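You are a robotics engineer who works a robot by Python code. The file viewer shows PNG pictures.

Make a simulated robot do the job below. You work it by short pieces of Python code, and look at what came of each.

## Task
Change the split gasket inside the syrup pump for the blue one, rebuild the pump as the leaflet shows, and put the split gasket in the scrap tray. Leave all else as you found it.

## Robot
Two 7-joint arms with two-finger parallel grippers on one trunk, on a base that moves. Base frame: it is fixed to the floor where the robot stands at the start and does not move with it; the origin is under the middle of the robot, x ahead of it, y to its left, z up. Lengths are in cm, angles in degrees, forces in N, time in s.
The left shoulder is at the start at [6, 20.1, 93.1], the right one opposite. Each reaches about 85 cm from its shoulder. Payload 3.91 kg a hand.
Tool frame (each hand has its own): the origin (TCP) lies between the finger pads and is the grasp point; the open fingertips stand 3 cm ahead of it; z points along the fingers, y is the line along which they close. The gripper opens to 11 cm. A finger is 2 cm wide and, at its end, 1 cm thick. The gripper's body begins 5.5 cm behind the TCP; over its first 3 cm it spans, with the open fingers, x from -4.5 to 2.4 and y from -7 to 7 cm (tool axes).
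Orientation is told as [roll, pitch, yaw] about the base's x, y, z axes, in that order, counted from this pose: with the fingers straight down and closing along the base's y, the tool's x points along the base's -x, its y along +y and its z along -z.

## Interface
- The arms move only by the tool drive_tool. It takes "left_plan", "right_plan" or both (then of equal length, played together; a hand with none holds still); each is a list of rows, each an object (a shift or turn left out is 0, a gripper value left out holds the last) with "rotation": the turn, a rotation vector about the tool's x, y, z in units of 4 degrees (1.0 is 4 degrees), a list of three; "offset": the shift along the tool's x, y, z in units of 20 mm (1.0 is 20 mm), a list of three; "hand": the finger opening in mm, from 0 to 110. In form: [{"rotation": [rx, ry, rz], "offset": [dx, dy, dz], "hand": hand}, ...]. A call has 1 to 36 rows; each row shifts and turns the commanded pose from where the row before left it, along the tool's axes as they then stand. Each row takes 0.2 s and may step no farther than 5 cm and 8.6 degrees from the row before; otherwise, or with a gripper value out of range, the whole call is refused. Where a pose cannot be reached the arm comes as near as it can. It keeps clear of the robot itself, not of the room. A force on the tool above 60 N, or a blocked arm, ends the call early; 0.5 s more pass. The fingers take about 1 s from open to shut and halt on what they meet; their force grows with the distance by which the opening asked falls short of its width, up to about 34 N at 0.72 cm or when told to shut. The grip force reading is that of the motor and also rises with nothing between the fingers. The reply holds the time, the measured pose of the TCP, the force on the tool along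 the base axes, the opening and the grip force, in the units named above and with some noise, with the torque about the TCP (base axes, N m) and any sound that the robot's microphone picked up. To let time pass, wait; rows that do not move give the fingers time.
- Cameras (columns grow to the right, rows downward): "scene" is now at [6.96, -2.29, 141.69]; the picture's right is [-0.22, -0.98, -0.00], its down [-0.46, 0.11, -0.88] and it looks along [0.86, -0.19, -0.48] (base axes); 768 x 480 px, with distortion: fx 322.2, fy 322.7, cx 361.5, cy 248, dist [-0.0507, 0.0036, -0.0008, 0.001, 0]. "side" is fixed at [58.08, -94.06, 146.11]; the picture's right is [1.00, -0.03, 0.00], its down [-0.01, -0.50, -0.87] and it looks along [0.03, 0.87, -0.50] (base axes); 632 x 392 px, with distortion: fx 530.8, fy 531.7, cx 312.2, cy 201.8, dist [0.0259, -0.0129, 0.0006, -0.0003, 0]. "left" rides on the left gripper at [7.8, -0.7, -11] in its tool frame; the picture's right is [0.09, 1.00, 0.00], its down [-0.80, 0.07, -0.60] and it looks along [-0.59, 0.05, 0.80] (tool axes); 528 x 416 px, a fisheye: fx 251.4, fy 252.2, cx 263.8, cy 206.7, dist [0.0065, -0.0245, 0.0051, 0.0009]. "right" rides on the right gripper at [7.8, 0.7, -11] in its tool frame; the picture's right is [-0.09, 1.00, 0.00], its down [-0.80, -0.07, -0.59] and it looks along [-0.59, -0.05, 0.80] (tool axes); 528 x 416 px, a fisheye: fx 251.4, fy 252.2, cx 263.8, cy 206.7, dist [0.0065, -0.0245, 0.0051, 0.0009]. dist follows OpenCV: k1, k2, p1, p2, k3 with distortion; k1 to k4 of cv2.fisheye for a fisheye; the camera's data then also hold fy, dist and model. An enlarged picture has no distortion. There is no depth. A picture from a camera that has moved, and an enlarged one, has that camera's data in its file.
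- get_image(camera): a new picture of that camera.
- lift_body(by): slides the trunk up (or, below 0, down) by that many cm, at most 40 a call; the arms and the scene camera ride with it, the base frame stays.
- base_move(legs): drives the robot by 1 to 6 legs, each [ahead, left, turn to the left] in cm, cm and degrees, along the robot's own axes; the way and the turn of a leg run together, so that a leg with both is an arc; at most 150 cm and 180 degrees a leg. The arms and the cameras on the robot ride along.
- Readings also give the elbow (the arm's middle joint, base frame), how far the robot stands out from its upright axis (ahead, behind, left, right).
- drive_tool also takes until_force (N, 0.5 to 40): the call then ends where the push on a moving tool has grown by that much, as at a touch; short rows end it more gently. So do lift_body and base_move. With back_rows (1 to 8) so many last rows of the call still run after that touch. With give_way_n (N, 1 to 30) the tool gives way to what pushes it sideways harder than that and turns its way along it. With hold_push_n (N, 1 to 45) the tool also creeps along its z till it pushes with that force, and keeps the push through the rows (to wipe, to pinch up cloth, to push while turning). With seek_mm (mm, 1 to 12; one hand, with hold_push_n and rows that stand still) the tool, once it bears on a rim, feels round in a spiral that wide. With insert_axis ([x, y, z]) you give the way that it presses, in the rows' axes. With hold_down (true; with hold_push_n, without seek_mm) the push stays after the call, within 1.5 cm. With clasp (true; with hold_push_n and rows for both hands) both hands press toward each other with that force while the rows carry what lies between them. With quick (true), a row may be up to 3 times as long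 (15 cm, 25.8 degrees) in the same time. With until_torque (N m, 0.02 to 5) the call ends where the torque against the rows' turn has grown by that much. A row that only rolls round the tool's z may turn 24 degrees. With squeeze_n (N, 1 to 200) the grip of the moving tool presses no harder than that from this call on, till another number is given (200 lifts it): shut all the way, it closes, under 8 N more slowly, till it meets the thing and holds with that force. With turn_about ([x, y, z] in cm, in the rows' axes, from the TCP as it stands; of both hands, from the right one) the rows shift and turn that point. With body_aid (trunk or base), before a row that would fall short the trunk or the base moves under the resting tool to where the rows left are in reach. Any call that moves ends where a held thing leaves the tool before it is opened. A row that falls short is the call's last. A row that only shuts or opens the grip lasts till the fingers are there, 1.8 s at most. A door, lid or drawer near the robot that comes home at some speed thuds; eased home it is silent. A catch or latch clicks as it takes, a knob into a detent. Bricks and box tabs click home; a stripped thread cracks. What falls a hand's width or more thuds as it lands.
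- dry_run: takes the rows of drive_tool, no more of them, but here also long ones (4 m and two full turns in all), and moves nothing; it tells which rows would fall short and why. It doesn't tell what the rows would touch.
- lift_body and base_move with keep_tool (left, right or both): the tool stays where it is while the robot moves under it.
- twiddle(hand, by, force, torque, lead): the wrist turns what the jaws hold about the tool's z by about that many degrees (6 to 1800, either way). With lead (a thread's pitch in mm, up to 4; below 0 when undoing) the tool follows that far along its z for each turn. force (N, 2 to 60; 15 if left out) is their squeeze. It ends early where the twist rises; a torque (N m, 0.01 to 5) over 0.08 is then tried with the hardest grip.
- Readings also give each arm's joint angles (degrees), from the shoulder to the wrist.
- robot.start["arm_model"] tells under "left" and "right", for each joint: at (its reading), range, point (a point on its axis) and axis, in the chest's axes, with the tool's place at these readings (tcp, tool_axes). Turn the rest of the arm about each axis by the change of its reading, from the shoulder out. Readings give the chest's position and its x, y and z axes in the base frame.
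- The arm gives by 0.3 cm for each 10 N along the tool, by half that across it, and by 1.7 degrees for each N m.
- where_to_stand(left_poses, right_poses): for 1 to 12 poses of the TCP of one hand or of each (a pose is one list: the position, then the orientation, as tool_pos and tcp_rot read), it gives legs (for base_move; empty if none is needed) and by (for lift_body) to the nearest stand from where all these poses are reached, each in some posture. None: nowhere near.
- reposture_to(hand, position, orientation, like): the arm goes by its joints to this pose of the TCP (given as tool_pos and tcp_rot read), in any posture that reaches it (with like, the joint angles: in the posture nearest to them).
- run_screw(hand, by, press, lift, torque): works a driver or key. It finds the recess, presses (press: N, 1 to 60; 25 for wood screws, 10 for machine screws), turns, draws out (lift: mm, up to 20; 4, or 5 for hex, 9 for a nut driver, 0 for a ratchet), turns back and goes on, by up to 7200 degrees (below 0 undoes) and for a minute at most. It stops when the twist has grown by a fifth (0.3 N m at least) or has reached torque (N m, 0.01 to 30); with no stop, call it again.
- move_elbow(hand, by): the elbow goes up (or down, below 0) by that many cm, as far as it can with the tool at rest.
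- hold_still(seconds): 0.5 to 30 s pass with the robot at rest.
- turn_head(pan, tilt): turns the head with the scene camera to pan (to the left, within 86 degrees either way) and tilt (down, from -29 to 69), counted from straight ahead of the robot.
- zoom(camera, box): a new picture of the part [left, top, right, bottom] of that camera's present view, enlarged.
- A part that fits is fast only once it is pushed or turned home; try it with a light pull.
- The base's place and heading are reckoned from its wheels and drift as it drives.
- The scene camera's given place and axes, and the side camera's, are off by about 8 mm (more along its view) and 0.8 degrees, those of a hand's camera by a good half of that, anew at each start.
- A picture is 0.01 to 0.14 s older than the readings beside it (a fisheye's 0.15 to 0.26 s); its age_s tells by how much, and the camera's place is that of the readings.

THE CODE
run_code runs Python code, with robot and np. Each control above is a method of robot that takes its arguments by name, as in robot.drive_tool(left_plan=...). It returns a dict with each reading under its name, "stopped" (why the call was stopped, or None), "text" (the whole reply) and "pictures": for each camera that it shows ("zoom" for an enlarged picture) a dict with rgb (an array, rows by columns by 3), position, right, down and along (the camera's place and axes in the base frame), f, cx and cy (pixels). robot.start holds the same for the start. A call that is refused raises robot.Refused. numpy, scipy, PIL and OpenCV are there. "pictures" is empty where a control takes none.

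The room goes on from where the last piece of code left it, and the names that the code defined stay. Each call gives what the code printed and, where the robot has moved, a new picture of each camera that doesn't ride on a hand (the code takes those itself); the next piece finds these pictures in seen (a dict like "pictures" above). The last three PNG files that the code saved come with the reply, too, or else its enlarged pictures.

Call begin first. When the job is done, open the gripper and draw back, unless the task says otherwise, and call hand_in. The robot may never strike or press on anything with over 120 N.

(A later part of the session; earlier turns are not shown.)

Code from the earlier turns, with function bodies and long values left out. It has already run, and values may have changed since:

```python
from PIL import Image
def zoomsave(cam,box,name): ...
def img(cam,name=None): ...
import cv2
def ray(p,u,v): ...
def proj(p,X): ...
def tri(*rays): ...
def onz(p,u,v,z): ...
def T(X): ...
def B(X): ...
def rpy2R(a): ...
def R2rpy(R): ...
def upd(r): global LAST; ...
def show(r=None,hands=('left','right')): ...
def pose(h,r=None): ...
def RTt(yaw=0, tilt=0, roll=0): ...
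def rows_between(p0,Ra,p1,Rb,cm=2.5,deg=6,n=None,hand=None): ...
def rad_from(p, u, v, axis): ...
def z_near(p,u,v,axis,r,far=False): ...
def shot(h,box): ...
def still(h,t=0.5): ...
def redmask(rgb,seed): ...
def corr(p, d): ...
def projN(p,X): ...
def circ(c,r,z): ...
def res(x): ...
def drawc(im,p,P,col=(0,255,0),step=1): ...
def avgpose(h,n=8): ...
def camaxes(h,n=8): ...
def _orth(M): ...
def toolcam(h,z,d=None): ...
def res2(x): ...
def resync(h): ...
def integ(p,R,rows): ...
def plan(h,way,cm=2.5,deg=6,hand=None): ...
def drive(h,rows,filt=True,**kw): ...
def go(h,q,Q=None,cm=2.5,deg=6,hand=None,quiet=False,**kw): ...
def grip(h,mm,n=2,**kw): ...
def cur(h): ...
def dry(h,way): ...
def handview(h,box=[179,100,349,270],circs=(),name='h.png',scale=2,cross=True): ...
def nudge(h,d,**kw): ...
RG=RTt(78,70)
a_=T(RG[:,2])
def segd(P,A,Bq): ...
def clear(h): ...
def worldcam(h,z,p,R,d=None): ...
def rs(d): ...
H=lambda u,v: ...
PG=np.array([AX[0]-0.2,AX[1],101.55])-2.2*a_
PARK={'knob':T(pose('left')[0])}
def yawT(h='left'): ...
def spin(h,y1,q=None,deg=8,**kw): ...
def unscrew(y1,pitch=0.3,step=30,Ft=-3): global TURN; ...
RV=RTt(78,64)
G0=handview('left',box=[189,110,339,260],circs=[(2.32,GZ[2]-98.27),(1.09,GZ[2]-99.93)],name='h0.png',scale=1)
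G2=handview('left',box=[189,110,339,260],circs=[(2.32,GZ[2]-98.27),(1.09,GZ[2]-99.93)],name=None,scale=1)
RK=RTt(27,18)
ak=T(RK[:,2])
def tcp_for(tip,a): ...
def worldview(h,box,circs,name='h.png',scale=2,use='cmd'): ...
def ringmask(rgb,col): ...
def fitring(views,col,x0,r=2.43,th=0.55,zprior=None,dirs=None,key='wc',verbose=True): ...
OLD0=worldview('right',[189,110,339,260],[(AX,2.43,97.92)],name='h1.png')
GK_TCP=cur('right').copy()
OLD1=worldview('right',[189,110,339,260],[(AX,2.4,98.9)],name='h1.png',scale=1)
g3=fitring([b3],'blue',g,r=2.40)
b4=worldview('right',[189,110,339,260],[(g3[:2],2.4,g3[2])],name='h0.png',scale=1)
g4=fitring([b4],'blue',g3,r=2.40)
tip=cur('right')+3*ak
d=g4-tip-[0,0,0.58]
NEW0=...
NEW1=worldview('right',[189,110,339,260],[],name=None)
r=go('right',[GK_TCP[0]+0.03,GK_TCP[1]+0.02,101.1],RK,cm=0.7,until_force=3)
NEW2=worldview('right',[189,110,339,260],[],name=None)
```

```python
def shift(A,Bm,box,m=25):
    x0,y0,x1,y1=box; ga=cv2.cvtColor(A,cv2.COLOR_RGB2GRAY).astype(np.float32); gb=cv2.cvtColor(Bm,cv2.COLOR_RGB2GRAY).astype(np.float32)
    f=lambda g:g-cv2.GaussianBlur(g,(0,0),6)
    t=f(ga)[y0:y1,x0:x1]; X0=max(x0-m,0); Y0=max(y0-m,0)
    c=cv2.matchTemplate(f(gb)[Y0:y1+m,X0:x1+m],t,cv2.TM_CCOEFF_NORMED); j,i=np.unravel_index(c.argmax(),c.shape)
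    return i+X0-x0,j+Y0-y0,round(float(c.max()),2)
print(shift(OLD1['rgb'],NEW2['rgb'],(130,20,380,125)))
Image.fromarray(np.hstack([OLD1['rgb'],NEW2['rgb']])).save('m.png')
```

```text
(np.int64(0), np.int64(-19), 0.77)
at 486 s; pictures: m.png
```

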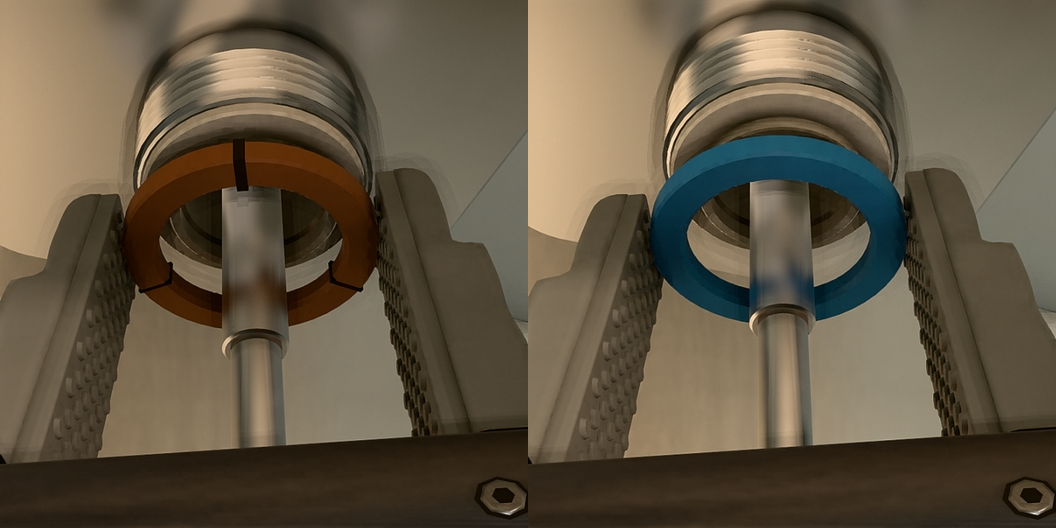

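```python
r=nudge('right',[0,0,-0.55],cm=0.1,until_force=2,filt=False)
NEW3=worldview('right',[189,110,339,260],[],name=None)
print(shift(OLD0['rgb'],NEW3['rgb'],(140,55,370,125),40),shift(NEW2['rgb'],NEW3['rgb'],(140,10,370,100),40))
Image.fromarray(np.hstack([OLD0['rgb'],NEW3['rgb']])).save('m.png')
zs3=zoomsave('side',[435,195,500,255],'z1.png')
zoomsave('scene',[318,232,362,268],'z2.png')
```

```text
right T [ 86.67  10.49 100.39] rpyT [ -0.3 -18.1  26.9] F [ 0.07 -0.82 -1.5 ] tq [ 0.02 -0.02 -0.01] w 4.8 gf 12.6 elb [ 52.64  -4.21 127.45] q [-37.1, 79.4, -32.0, 36.8, 15.2, 58.1, -4.3]
(np.int64(4), np.int64(-24), 0.81) (np.int64(-4), np.int64(26), 0.55)
at 488 s; pictures: scene, side, m.png, z1.png, z2.png
```

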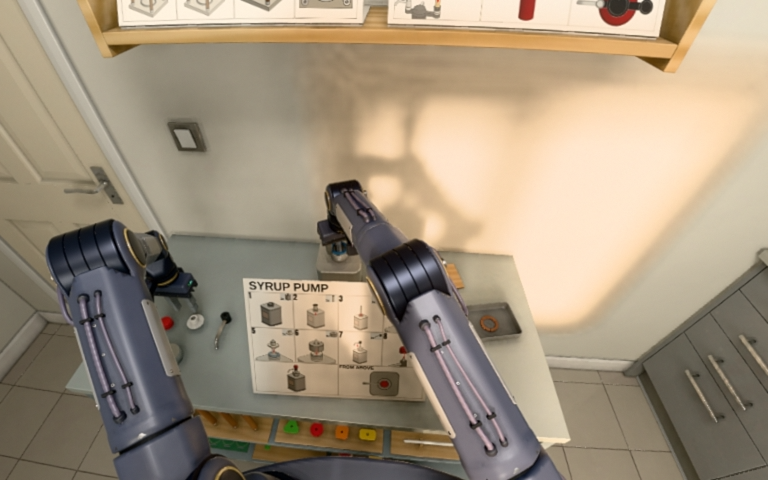

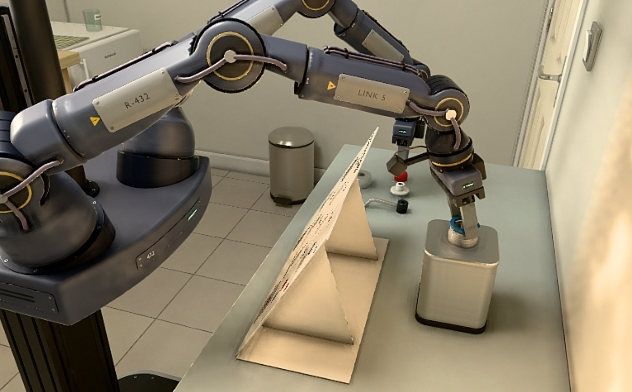

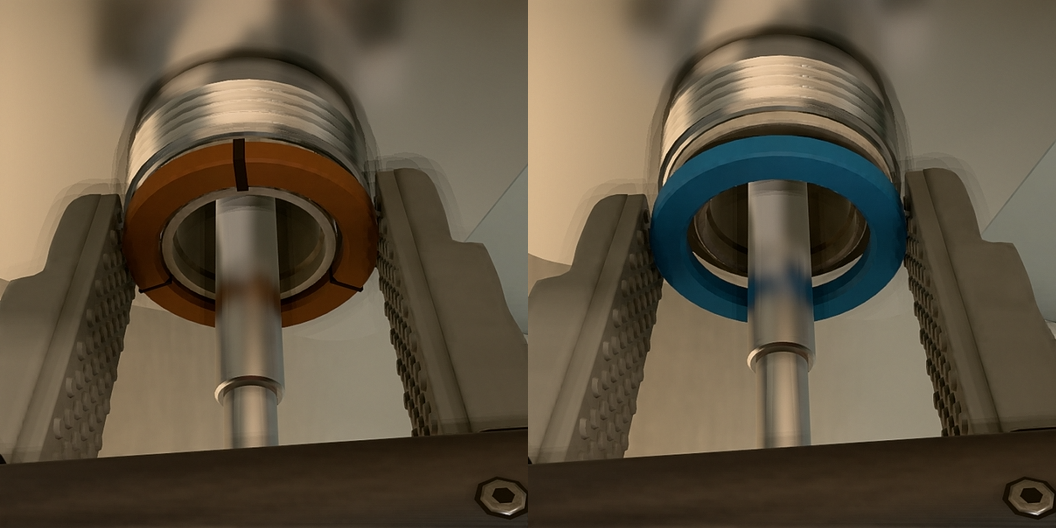

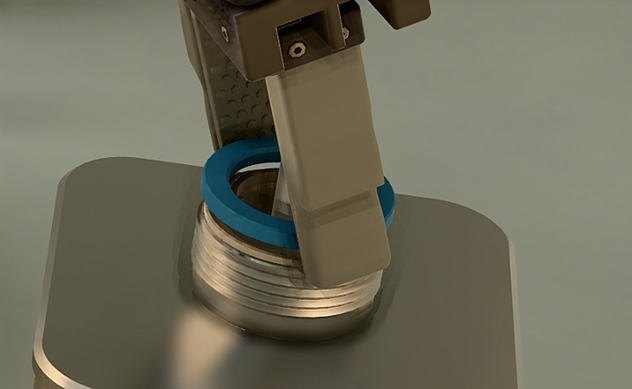

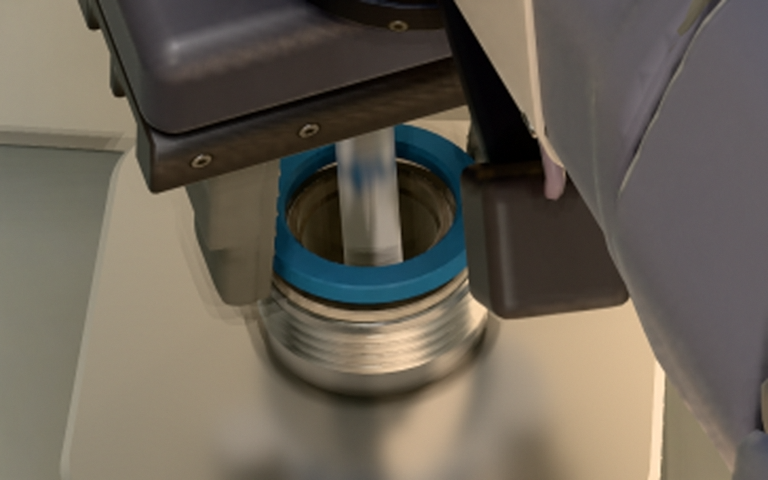

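```python
nudge('right',[-0.11,0.02,0],filt=False,quiet=True)
r=nudge('right',[0,0,-0.9],cm=0.06,until_force=2,filt=False)
NEW4=worldview('right',[189,110,339,260],[],name=None)
print(shift(OLD0['rgb'],NEW4['rgb'],(140,55,370,125),40))
Image.fromarray(np.hstack([OLD0['rgb'],NEW4['rgb']])).save('m.png')
zs4=zoomsave('side',[435,195,500,255],'z1.png')
```

```text
>> stopped in row 7 (right hand): the force on the tool changed by as much as was asked; the commanded pose now lies on the row's line, as far along as the tool got
right T [ 86.46  10.67 100.35] rpyT [ -0.2 -18.   26.8] F [ 0.7  -0.82  0.7 ] tq [ 0.   -0.01  0.01] w 4.8 gf 13.1 elb [ 52.67  -4.21 127.66] q [-37.2, 79.2, -31.9, 37.3, 15.2, 57.9, -4.2]
STOPPED stopped in row 7 (right hand): the force on the tool changed by as much as was asked; the commanded pose now lies on the row's line, as far along as the tool got
(np.int64(1), np.int64(-11), 0.85)
at 490 s; pictures: scene, side, m.png, z1.png
```

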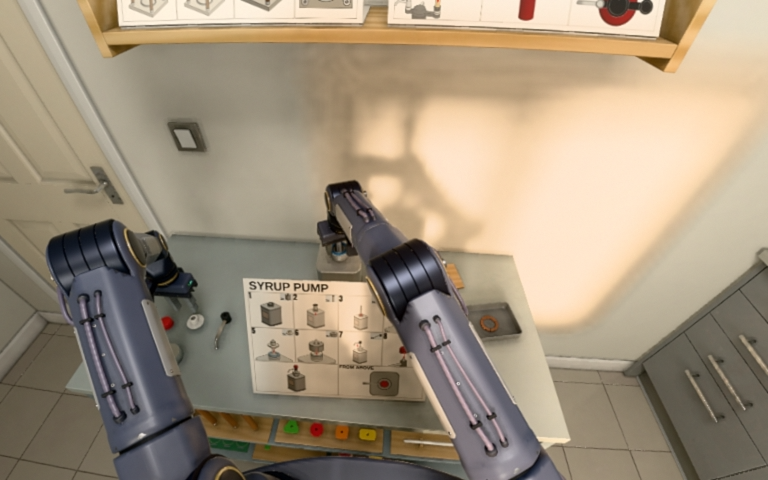

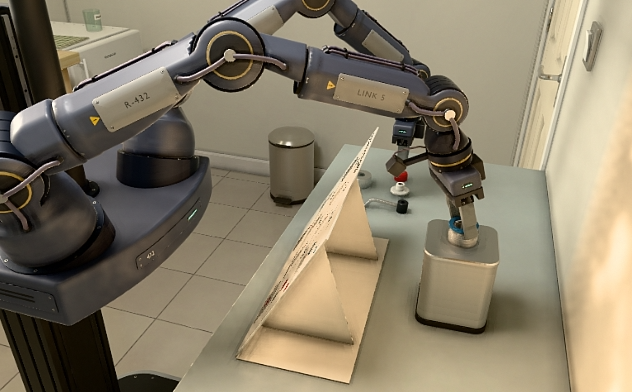

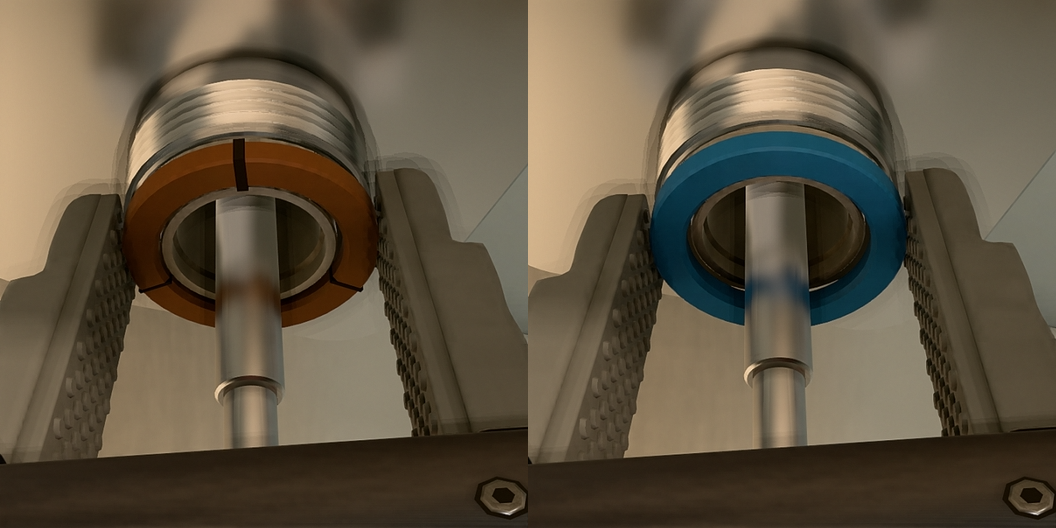

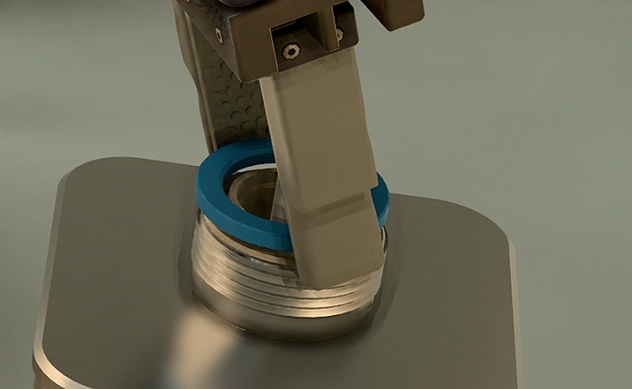

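```python
nudge('right',[0.11,0.01,0.1],filt=False,quiet=True)
r=nudge('right',[0,0,-0.8],cm=0.06,until_force=2.5,filt=False)
NEW5=worldview('right',[189,110,339,260],[],name=None)
print(shift(OLD0['rgb'],NEW5['rgb'],(140,55,370,125),40))
Image.fromarray(np.hstack([OLD0['rgb'],NEW5['rgb']])).save('m.png')
zs5=zoomsave('side',[435,195,500,255],'z1.png')
```

```text
>> stopped in row 13 (right hand): the force on the tool changed by as much as was asked; the commanded pose now lies on the row's line, as far along as the tool got
right T [ 86.41  10.51 100.08] rpyT [ -0.2 -18.   26.8] F [ 0.25 -0.12  0.2 ] tq [-0.04  0.05 -0.03] w 4.8 gf 13.1 elb [ 52.31  -4.16 127.48] q [-37.0, 79.5, -31.8, 37.2, 15.1, 57.6, -4.2]
STOPPED stopped in row 13 (right hand): the force on the tool changed by as much as was asked; the commanded pose now lies on the row's line, as far along as the tool got
(np.int64(3), np.int64(-5), 0.94)
at 494 s; pictures: scene, side, m.png, z1.png
```

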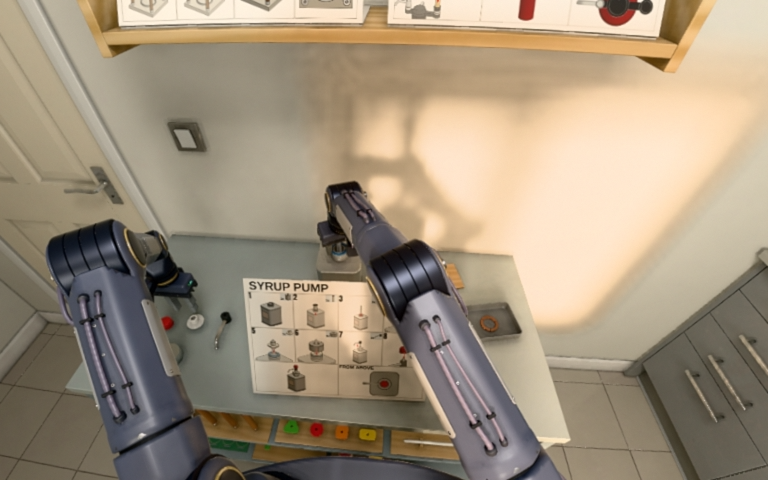

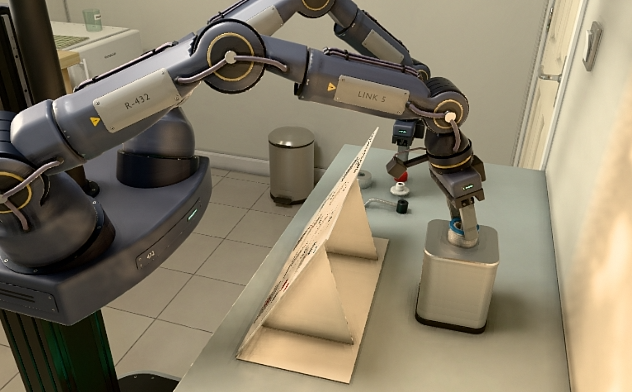

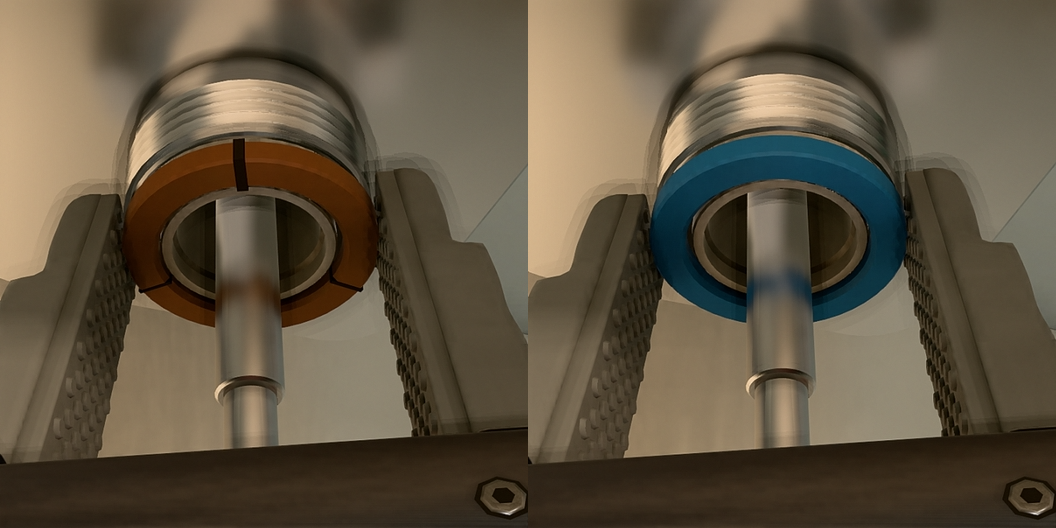

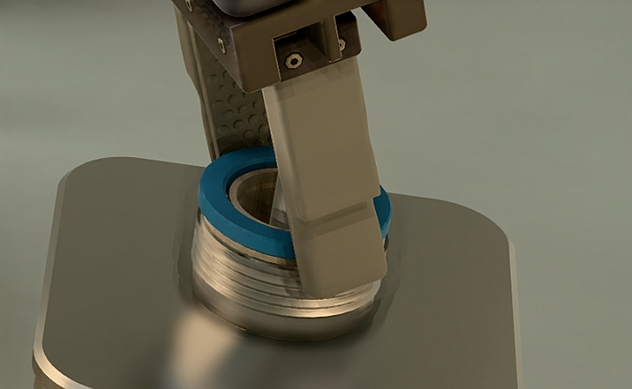

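```python
grip('right',52,n=3); grip('right',66,n=3)
r=nudge('right',[0,0,9.5],cm=1,until_force=3)
go('right',[82,0,114],RTt(30,22),cm=2,quiet=True)
go('right',[76,-27,120],RTt(40,35),cm=3,hand=60); clear('right')
go('right',PG-18*a_+[0,0,3],RG,cm=2.5); clear('right')
```

```text
right T [ 86.46  10.49 109.8 ] rpyT [ -0.  -17.9  26.7] F [-0.13  0.38 -0.4 ] tq [-0.02 -0.04 -0.03] w 6.58 gf 0.1 elb [ 52.06  -5.39 130.06] q [-37.4, 74.8, -31.7, 28.0, 13.4, 71.2, -2.6]
right T [ 76.15 -27.01 120.19] rpyT [ -0.2 -35.3  40.4] F [0.6  0.41 0.3 ] tq [ 0.03  0.03 -0.02] w 5.96 gf 0.0 elb [ 37.35 -29.59 145.43] q [-12.0, 19.7, -26.1, 83.5, 21.5, 54.8, -65.0]
right wrist [ 67.08 -34.63 136.92] elbow [ 37.35 -29.59 145.43] cam [ 65.98 -34.69 124.66] | leaflet dist: forearm 36.6 hand 20.1 cam 27.8
right T [ 83.28  -7.8  111.58] rpyT [ -0.1 -69.7  78.3] F [ 0.31  0.32 -0.6 ] tq [-0.04  0.01 -0.01] w 5.96 gf 0.0 elb [ 51.9  -30.85 134.07] q [5.7, 50.4, 2.7, 69.7, 55.3, 63.0, -113.3]
right wrist [ 79.34 -26.62 118.69] elbow [ 51.9  -30.85 134.07] cam [ 79.93 -20.4  108.08] | leaflet dist: forearm 20.2 hand 14.3 cam 12.9
at 508 s; pictures: scene, side
```

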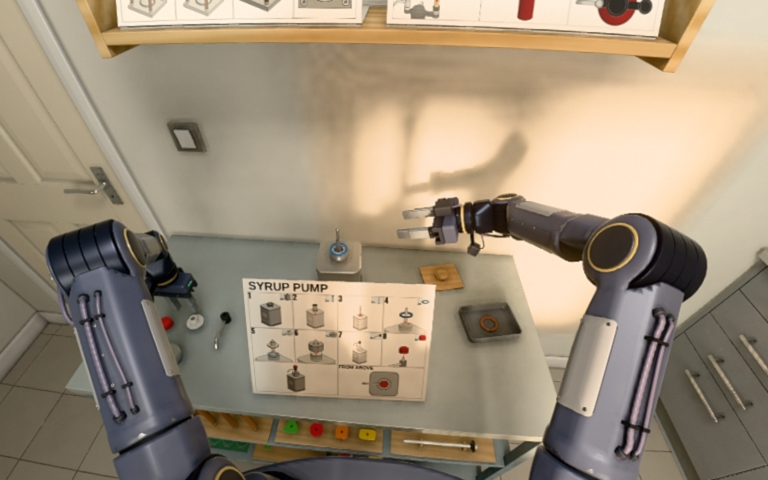

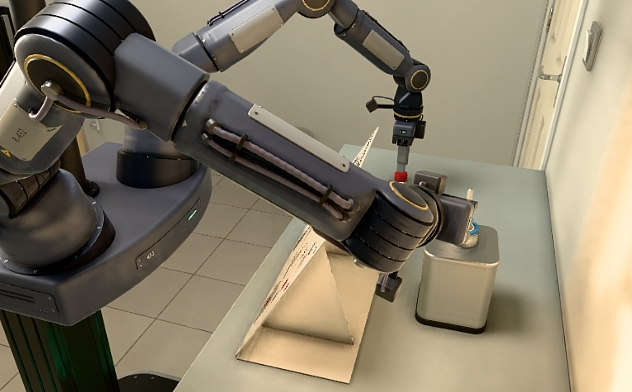

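```python
go('right',[84.3,-3.5,104],RV,cm=1.5); clear('right')
ZE=shot('right',[205,80,325,200]); Image.fromarray(ZE['rgb']).resize((1056,1056)).save('z1.png')
resync('left'); print(PARK)
go('left',[*PARK['guide'][:2],87],RTt(0),cm=1.5,quiet=True,hand=38)
go('left',PARK['guide']+[0,0,0.0],RTt(0),cm=0.6,until_force=3)
G4=handview('left',box=[189,110,339,260],circs=[],name=None,scale=1)
print(shift(G0['rgb'],G4['rgb'],(210,215,320,300),40),shift(G2['rgb'],G4['rgb'],(212,215,315,350),40))
Image.fromarray(np.hstack([G2['rgb'],G4['rgb']])).save('m.png')
```

```text
right T [ 84.54  -3.42 104.02] rpyT [  0.3 -64.2  77.7] F [-0.16 -0.16  0.3 ] tq [-0.02 -0.01 -0.03] w 5.96 gf 0.0 elb [ 55.4  -27.56 130.71] q [1.7, 59.7, 1.0, 66.4, 54.3, 55.9, -114.8]
right wrist [ 80.71 -21.47 112.94] elbow [ 55.4  -27.56 130.71] cam [ 81.08 -16.28 101.79] | leaflet dist: forearm 14.5 hand 13.1 cam 13.4
{'knob': array([70.12, 60.06, 83.05]), 'spout': array([73.08, 42.98, 83.86]), 'collar': array([60.04, 53.83, 84.47]), 'guide': array([70.94, 51.53, 84.57])}
left T [70.88 51.52 84.68] rpyT [ 0.3 -0.1 -0.3] F [ 0.47  0.48 -0.6 ] tq [-0.01 -0.03 -0.01] w 3.81 gf 0.0 elb [ 51.86  37.82 126.38] q [27.3, 59.3, -19.6, 62.8, 0.8, 47.0, -36.4]
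(np.int64(0), np.int64(-11), 0.75) (np.int64(-1), np.int64(-11), 0.77)
at 513 s; pictures: scene, side, z1.png, m.png
```

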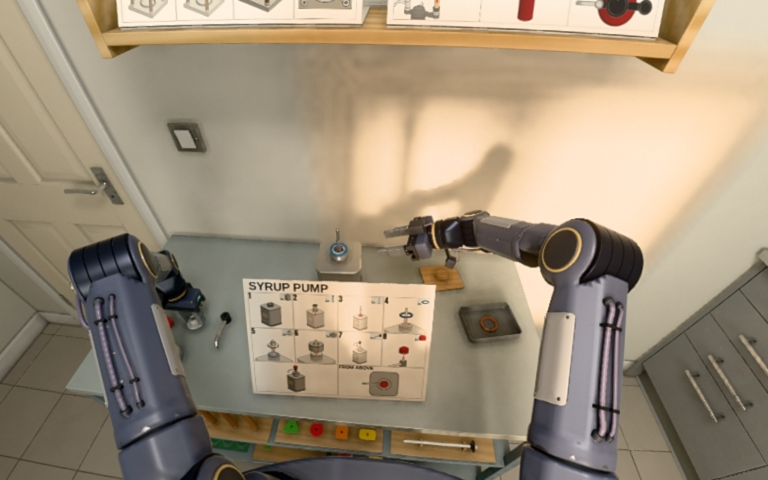

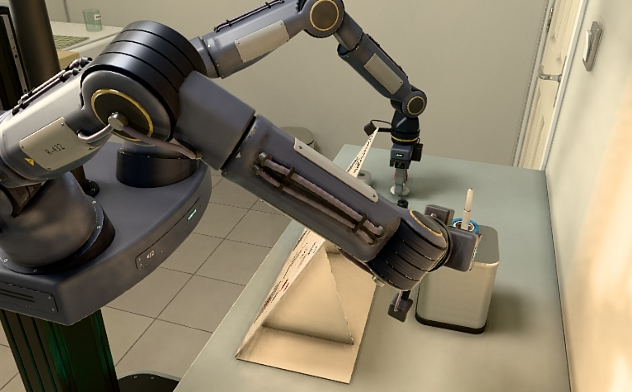

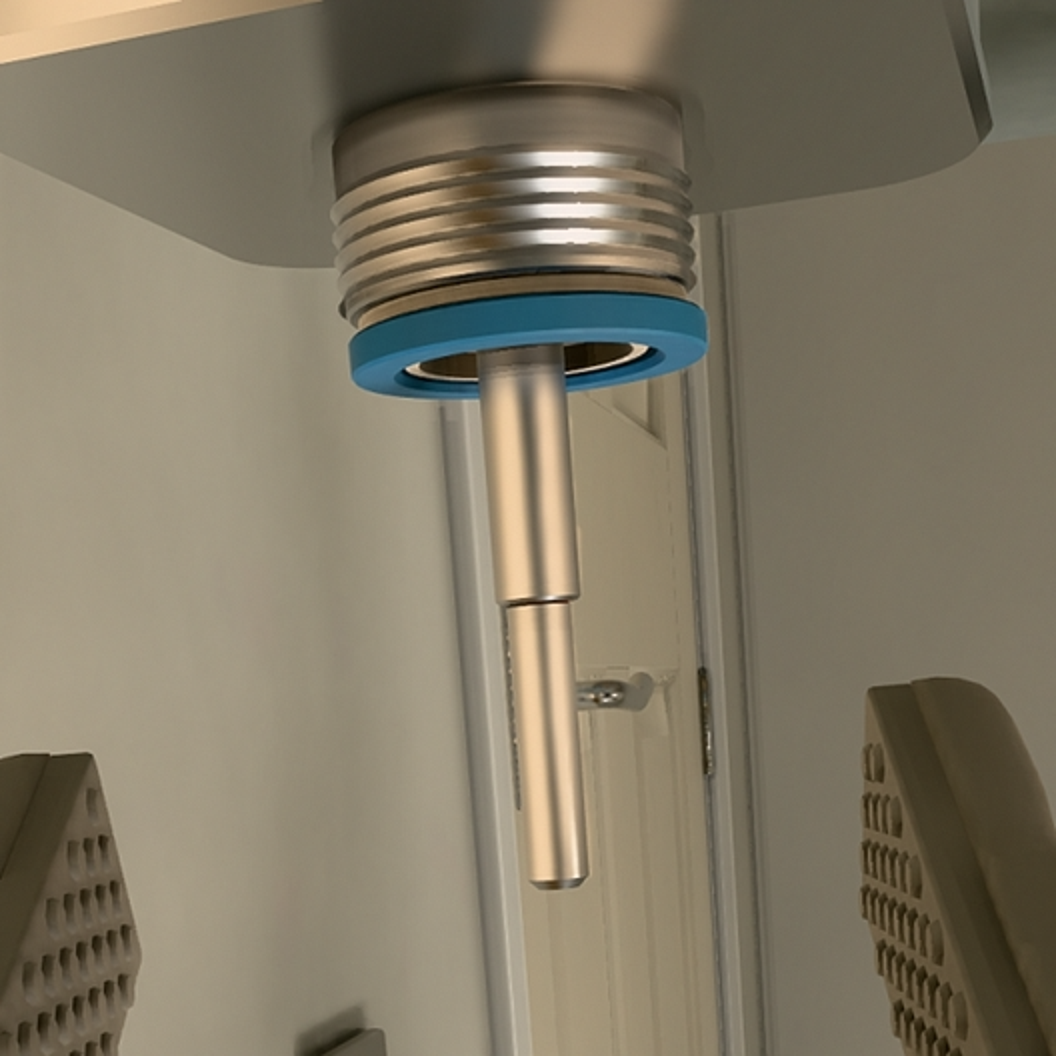

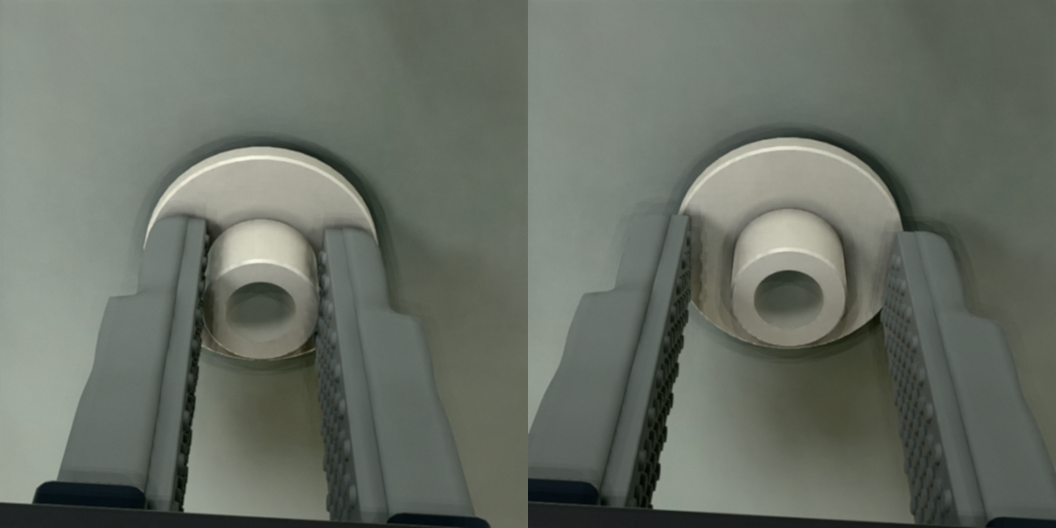

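```python
nudge('left',[-0.11,-0.01,-0.17],filt=False,quiet=True)
r=grip('left',0,squeeze_n=22); show(r,('left',))
G5=handview('left',box=[189,110,339,260],circs=[],name=None,scale=1)
print(shift(G2['rgb'],G5['rgb'],(212,215,315,350),40))
go('left',cur('left')+[0,0,5],None,cm=1,quiet=True)
go('left',[71,50,116],RTt(0),cm=3,quiet=True)
go('left',[80,16,115],RTt(0),cm=3,quiet=True)
go('left',[87.3,10.88,111.3],RTt(0),cm=1.5)
G6=handview('left',box=[189,80,339,230],circs=[(0.42,111.3-104.75)],name='h0.png',scale=2)
def side(box=[215,110,325,220],name='z1.png'):
    z=shot('right',box); Image.fromarray(z['rgb']).resize((1056,1056),Image.BICUBIC).save(name); z['wc']=worldcam('right',z,*pose('right')); return z
ZF=side([215,125,315,225])
```

```text
left T [70.95 51.48 84.58] rpyT [ 0.   0.1 -0.2] F [-0.41  0.28  0.5 ] tq [-0.03  0.03  0.  ] w 2.11 gf 19.4 elb [ 51.92  37.55 126.12] q [27.5, 59.6, -19.5, 62.3, 0.8, 47.4, -36.5]
(np.int64(0), np.int64(1), 0.96)
left T [ 87.38  10.76 111.48] rpyT [ 0.  -0.1  0.2] F [ 0.25  0.51 -0.5 ] tq [ 0.01  0.01 -0.02] w 2.1 gf 19.7 elb [ 56.    15.4  129.59] q [-16.2, 67.2, -16.8, 23.0, -4.5, 93.6, 9.3]
at 524 s; pictures: scene, side, h0.png, z1.png
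```

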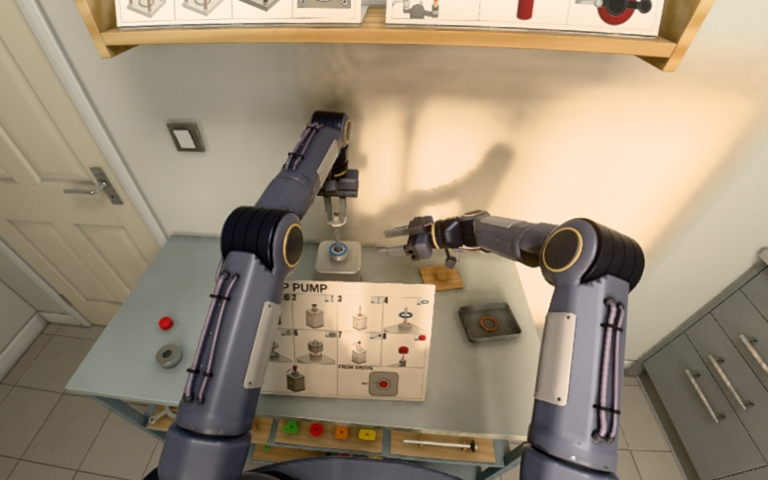

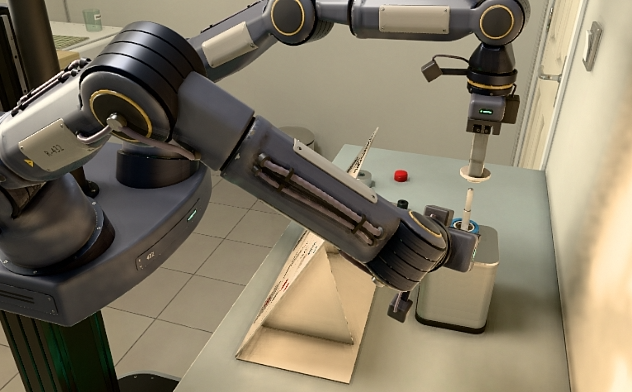

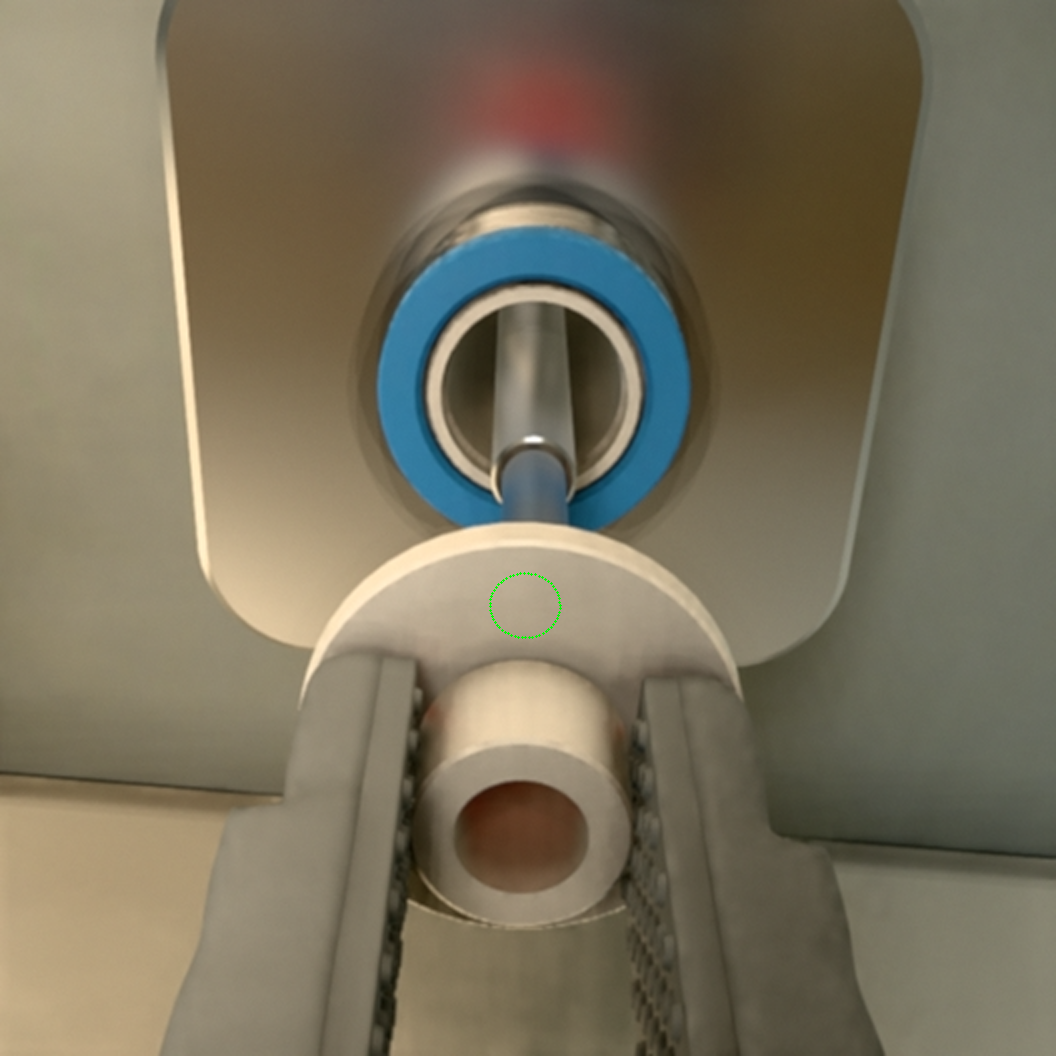

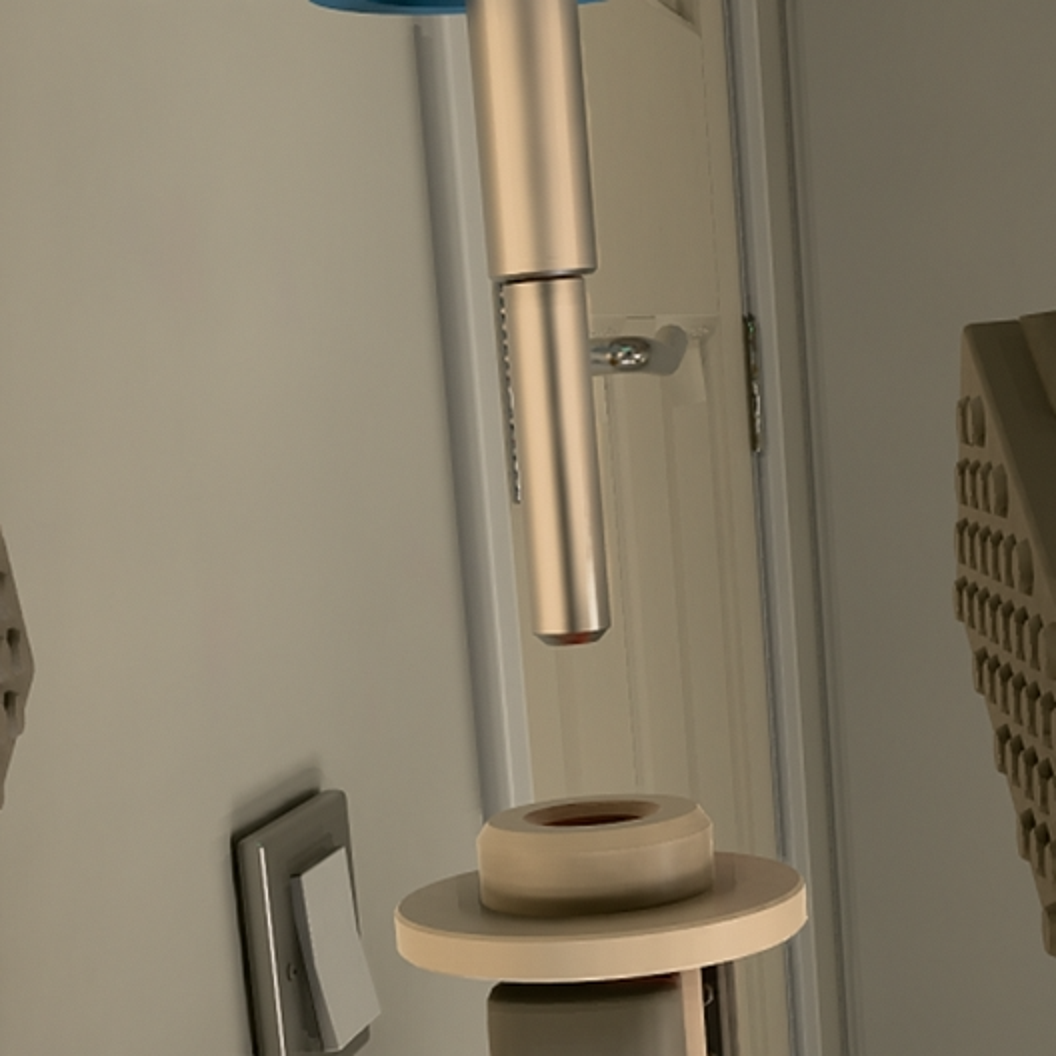

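```python
nudge('left',[0.05,0.08,0],filt=False,quiet=True)
r=go('left',[*cur('left')[:2],108.5],None,cm=0.2,until_force=2,filt=False)
if not r['stopped']:
    r=go('left',[*cur('left')[:2],103.0],None,cm=0.25,until_force=2,filt=False)
kz=cur('left')[2]; print(cur('left'))
G7=handview('left',box=[189,90,339,240],circs=[(2.40,kz-97.92),(2.42,kz-96.9)],name='h0.png',scale=2)
ZG=side([215,80,315,180])
```

```text
left T [ 87.23  10.93 108.51] rpyT [ 0.  -0.1  0.2] F [-0.03 -0.22 -0.2 ] tq [ 0.01  0.01 -0.01] w 2.1 gf 19.5 elb [ 56.04  16.07 130.37] q [-16.0, 66.6, -16.8, 29.3, -4.6, 87.8, 9.3]
left T [ 87.27  10.87 102.91] rpyT [ 0.  -0.2  0.2] F [ 0.06  0.13 -0.5 ] tq [-0.03  0.01  0.  ] w 2.1 gf 19.7 elb [ 56.64  16.1  128.93] q [-15.1, 68.2, -16.6, 36.0, -4.7, 79.2, 9.6]
[ 87.36  10.94 103.  ]
at 534 s; pictures: scene, side, h0.png, z1.png
```

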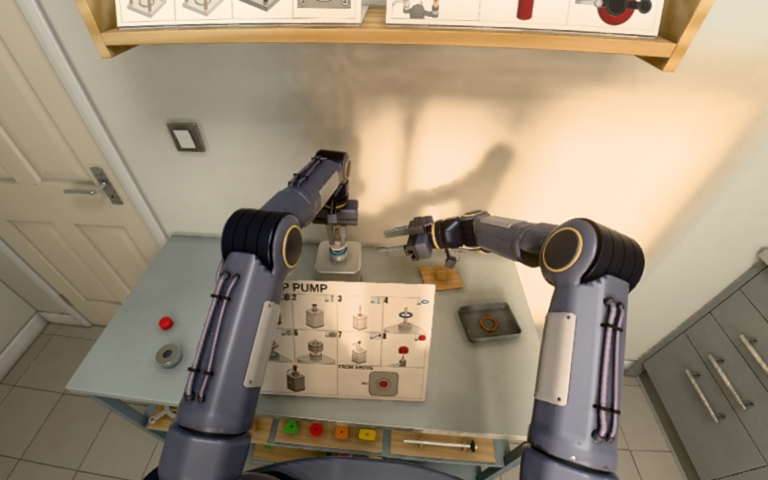

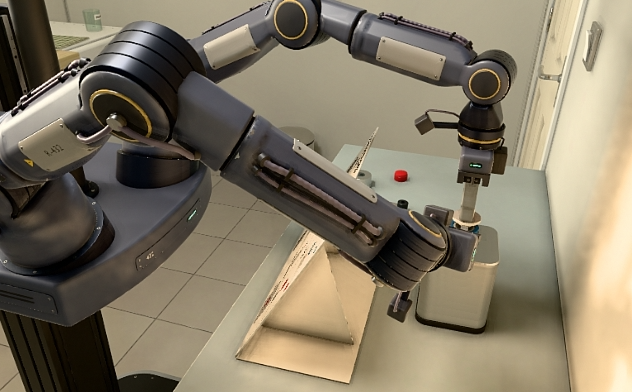

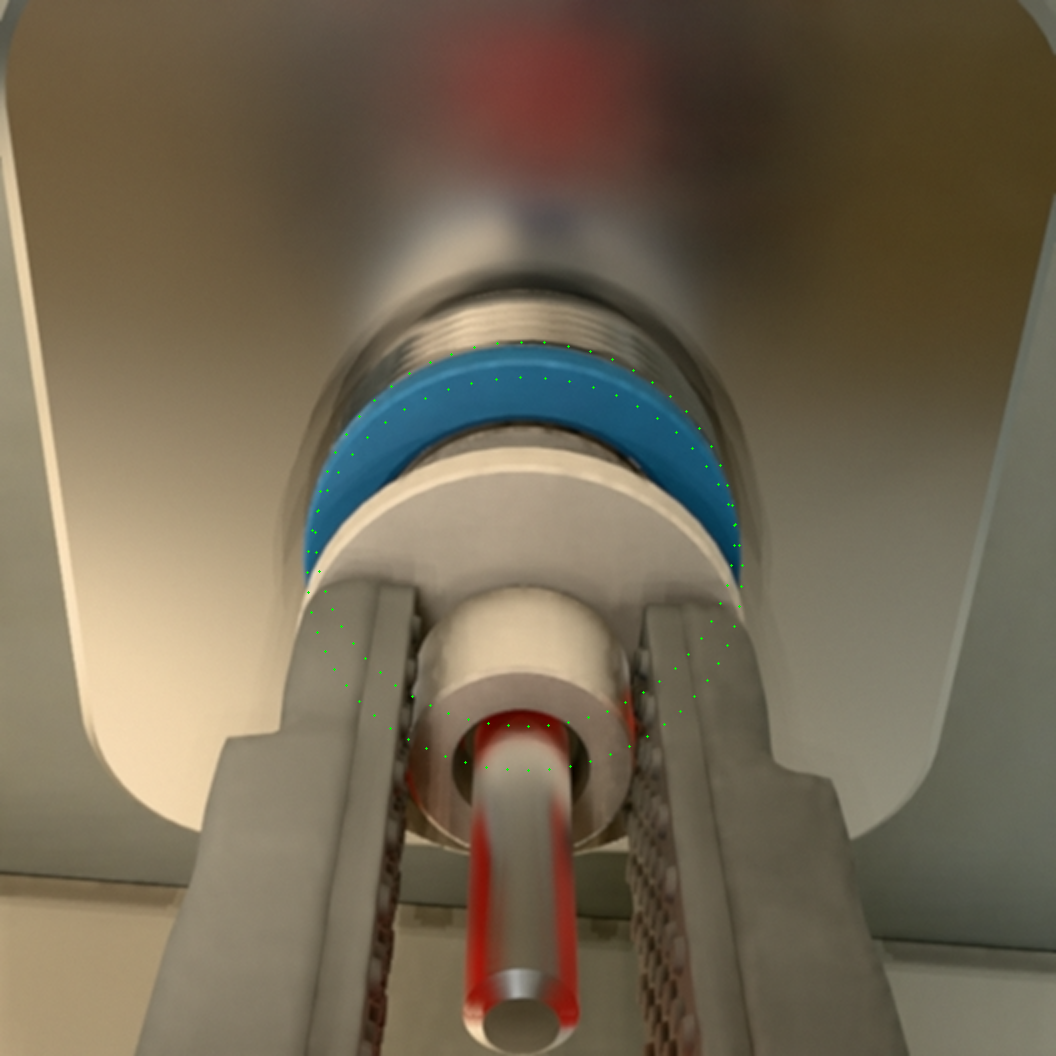

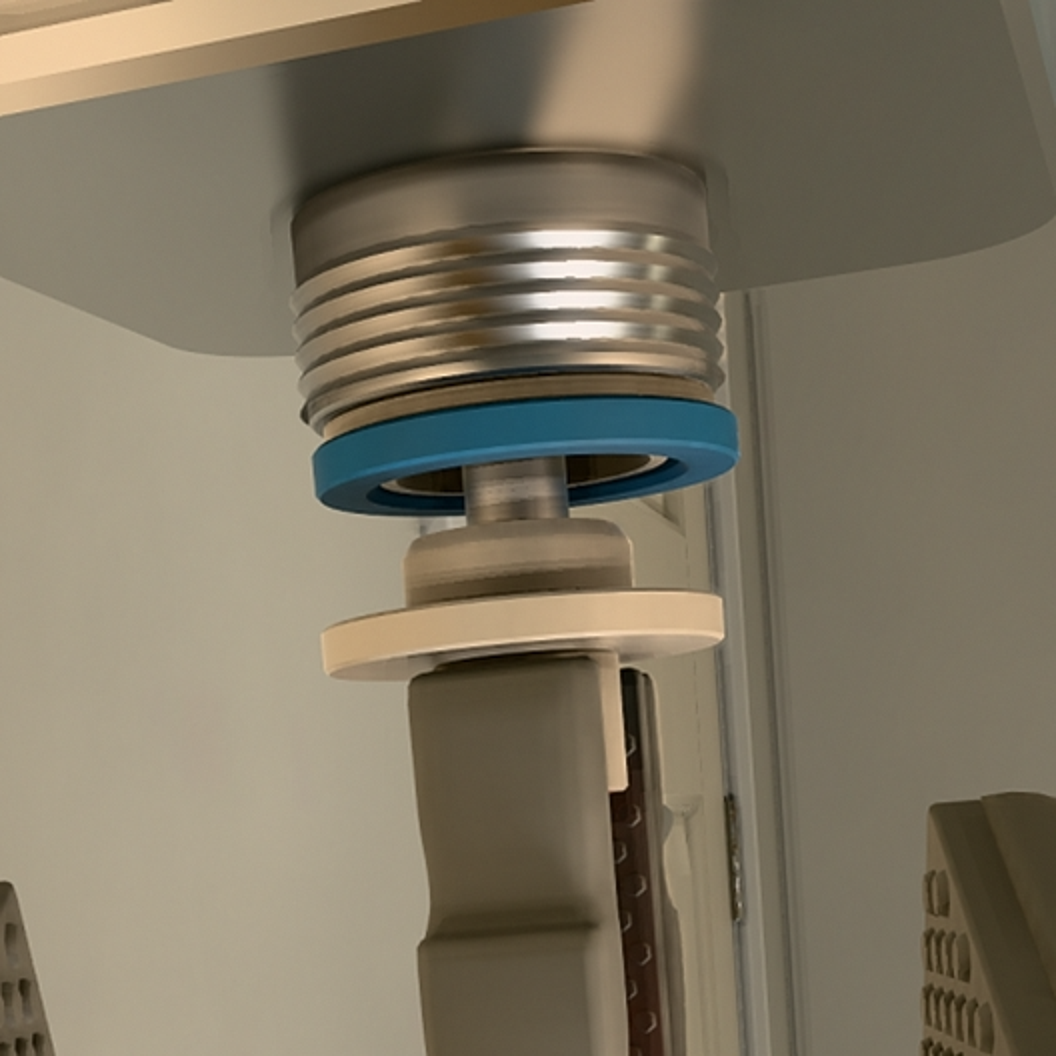

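```python
nudge('left',[-0.14,-0.01,0],filt=False,quiet=True)
r=go('left',[*cur('left')[:2],101.0],None,cm=0.08,until_force=4,filt=False)
ZH=side([215,80,315,180])
G8=handview('left',box=[189,110,339,260],circs=[],name=None,scale=1)
Image.fromarray(np.hstack([G0['rgb'],G8['rgb']])).save('m.png')
```

```text
>> stopped in row 21 (left hand): the force on the tool changed by as much as was asked; the commanded pose now lies on the row's line, as far along as the tool got
left T [ 87.12  10.99 101.72] rpyT [ 0.  -0.1  0.2] F [ 0.29 -0.85 -0.5 ] tq [-0.05 -0.02  0.01] w 2.1 gf 20.3 elb [ 56.9   15.93 129.07] q [-14.7, 68.8, -16.5, 37.3, -4.7, 77.4, 9.6]
STOPPED stopped in row 21 (left hand): the force on the tool changed by as much as was asked; the commanded pose now lies on the row's line, as far along as the tool got
at 539 s; pictures: scene, side, z1.png, m.png
```

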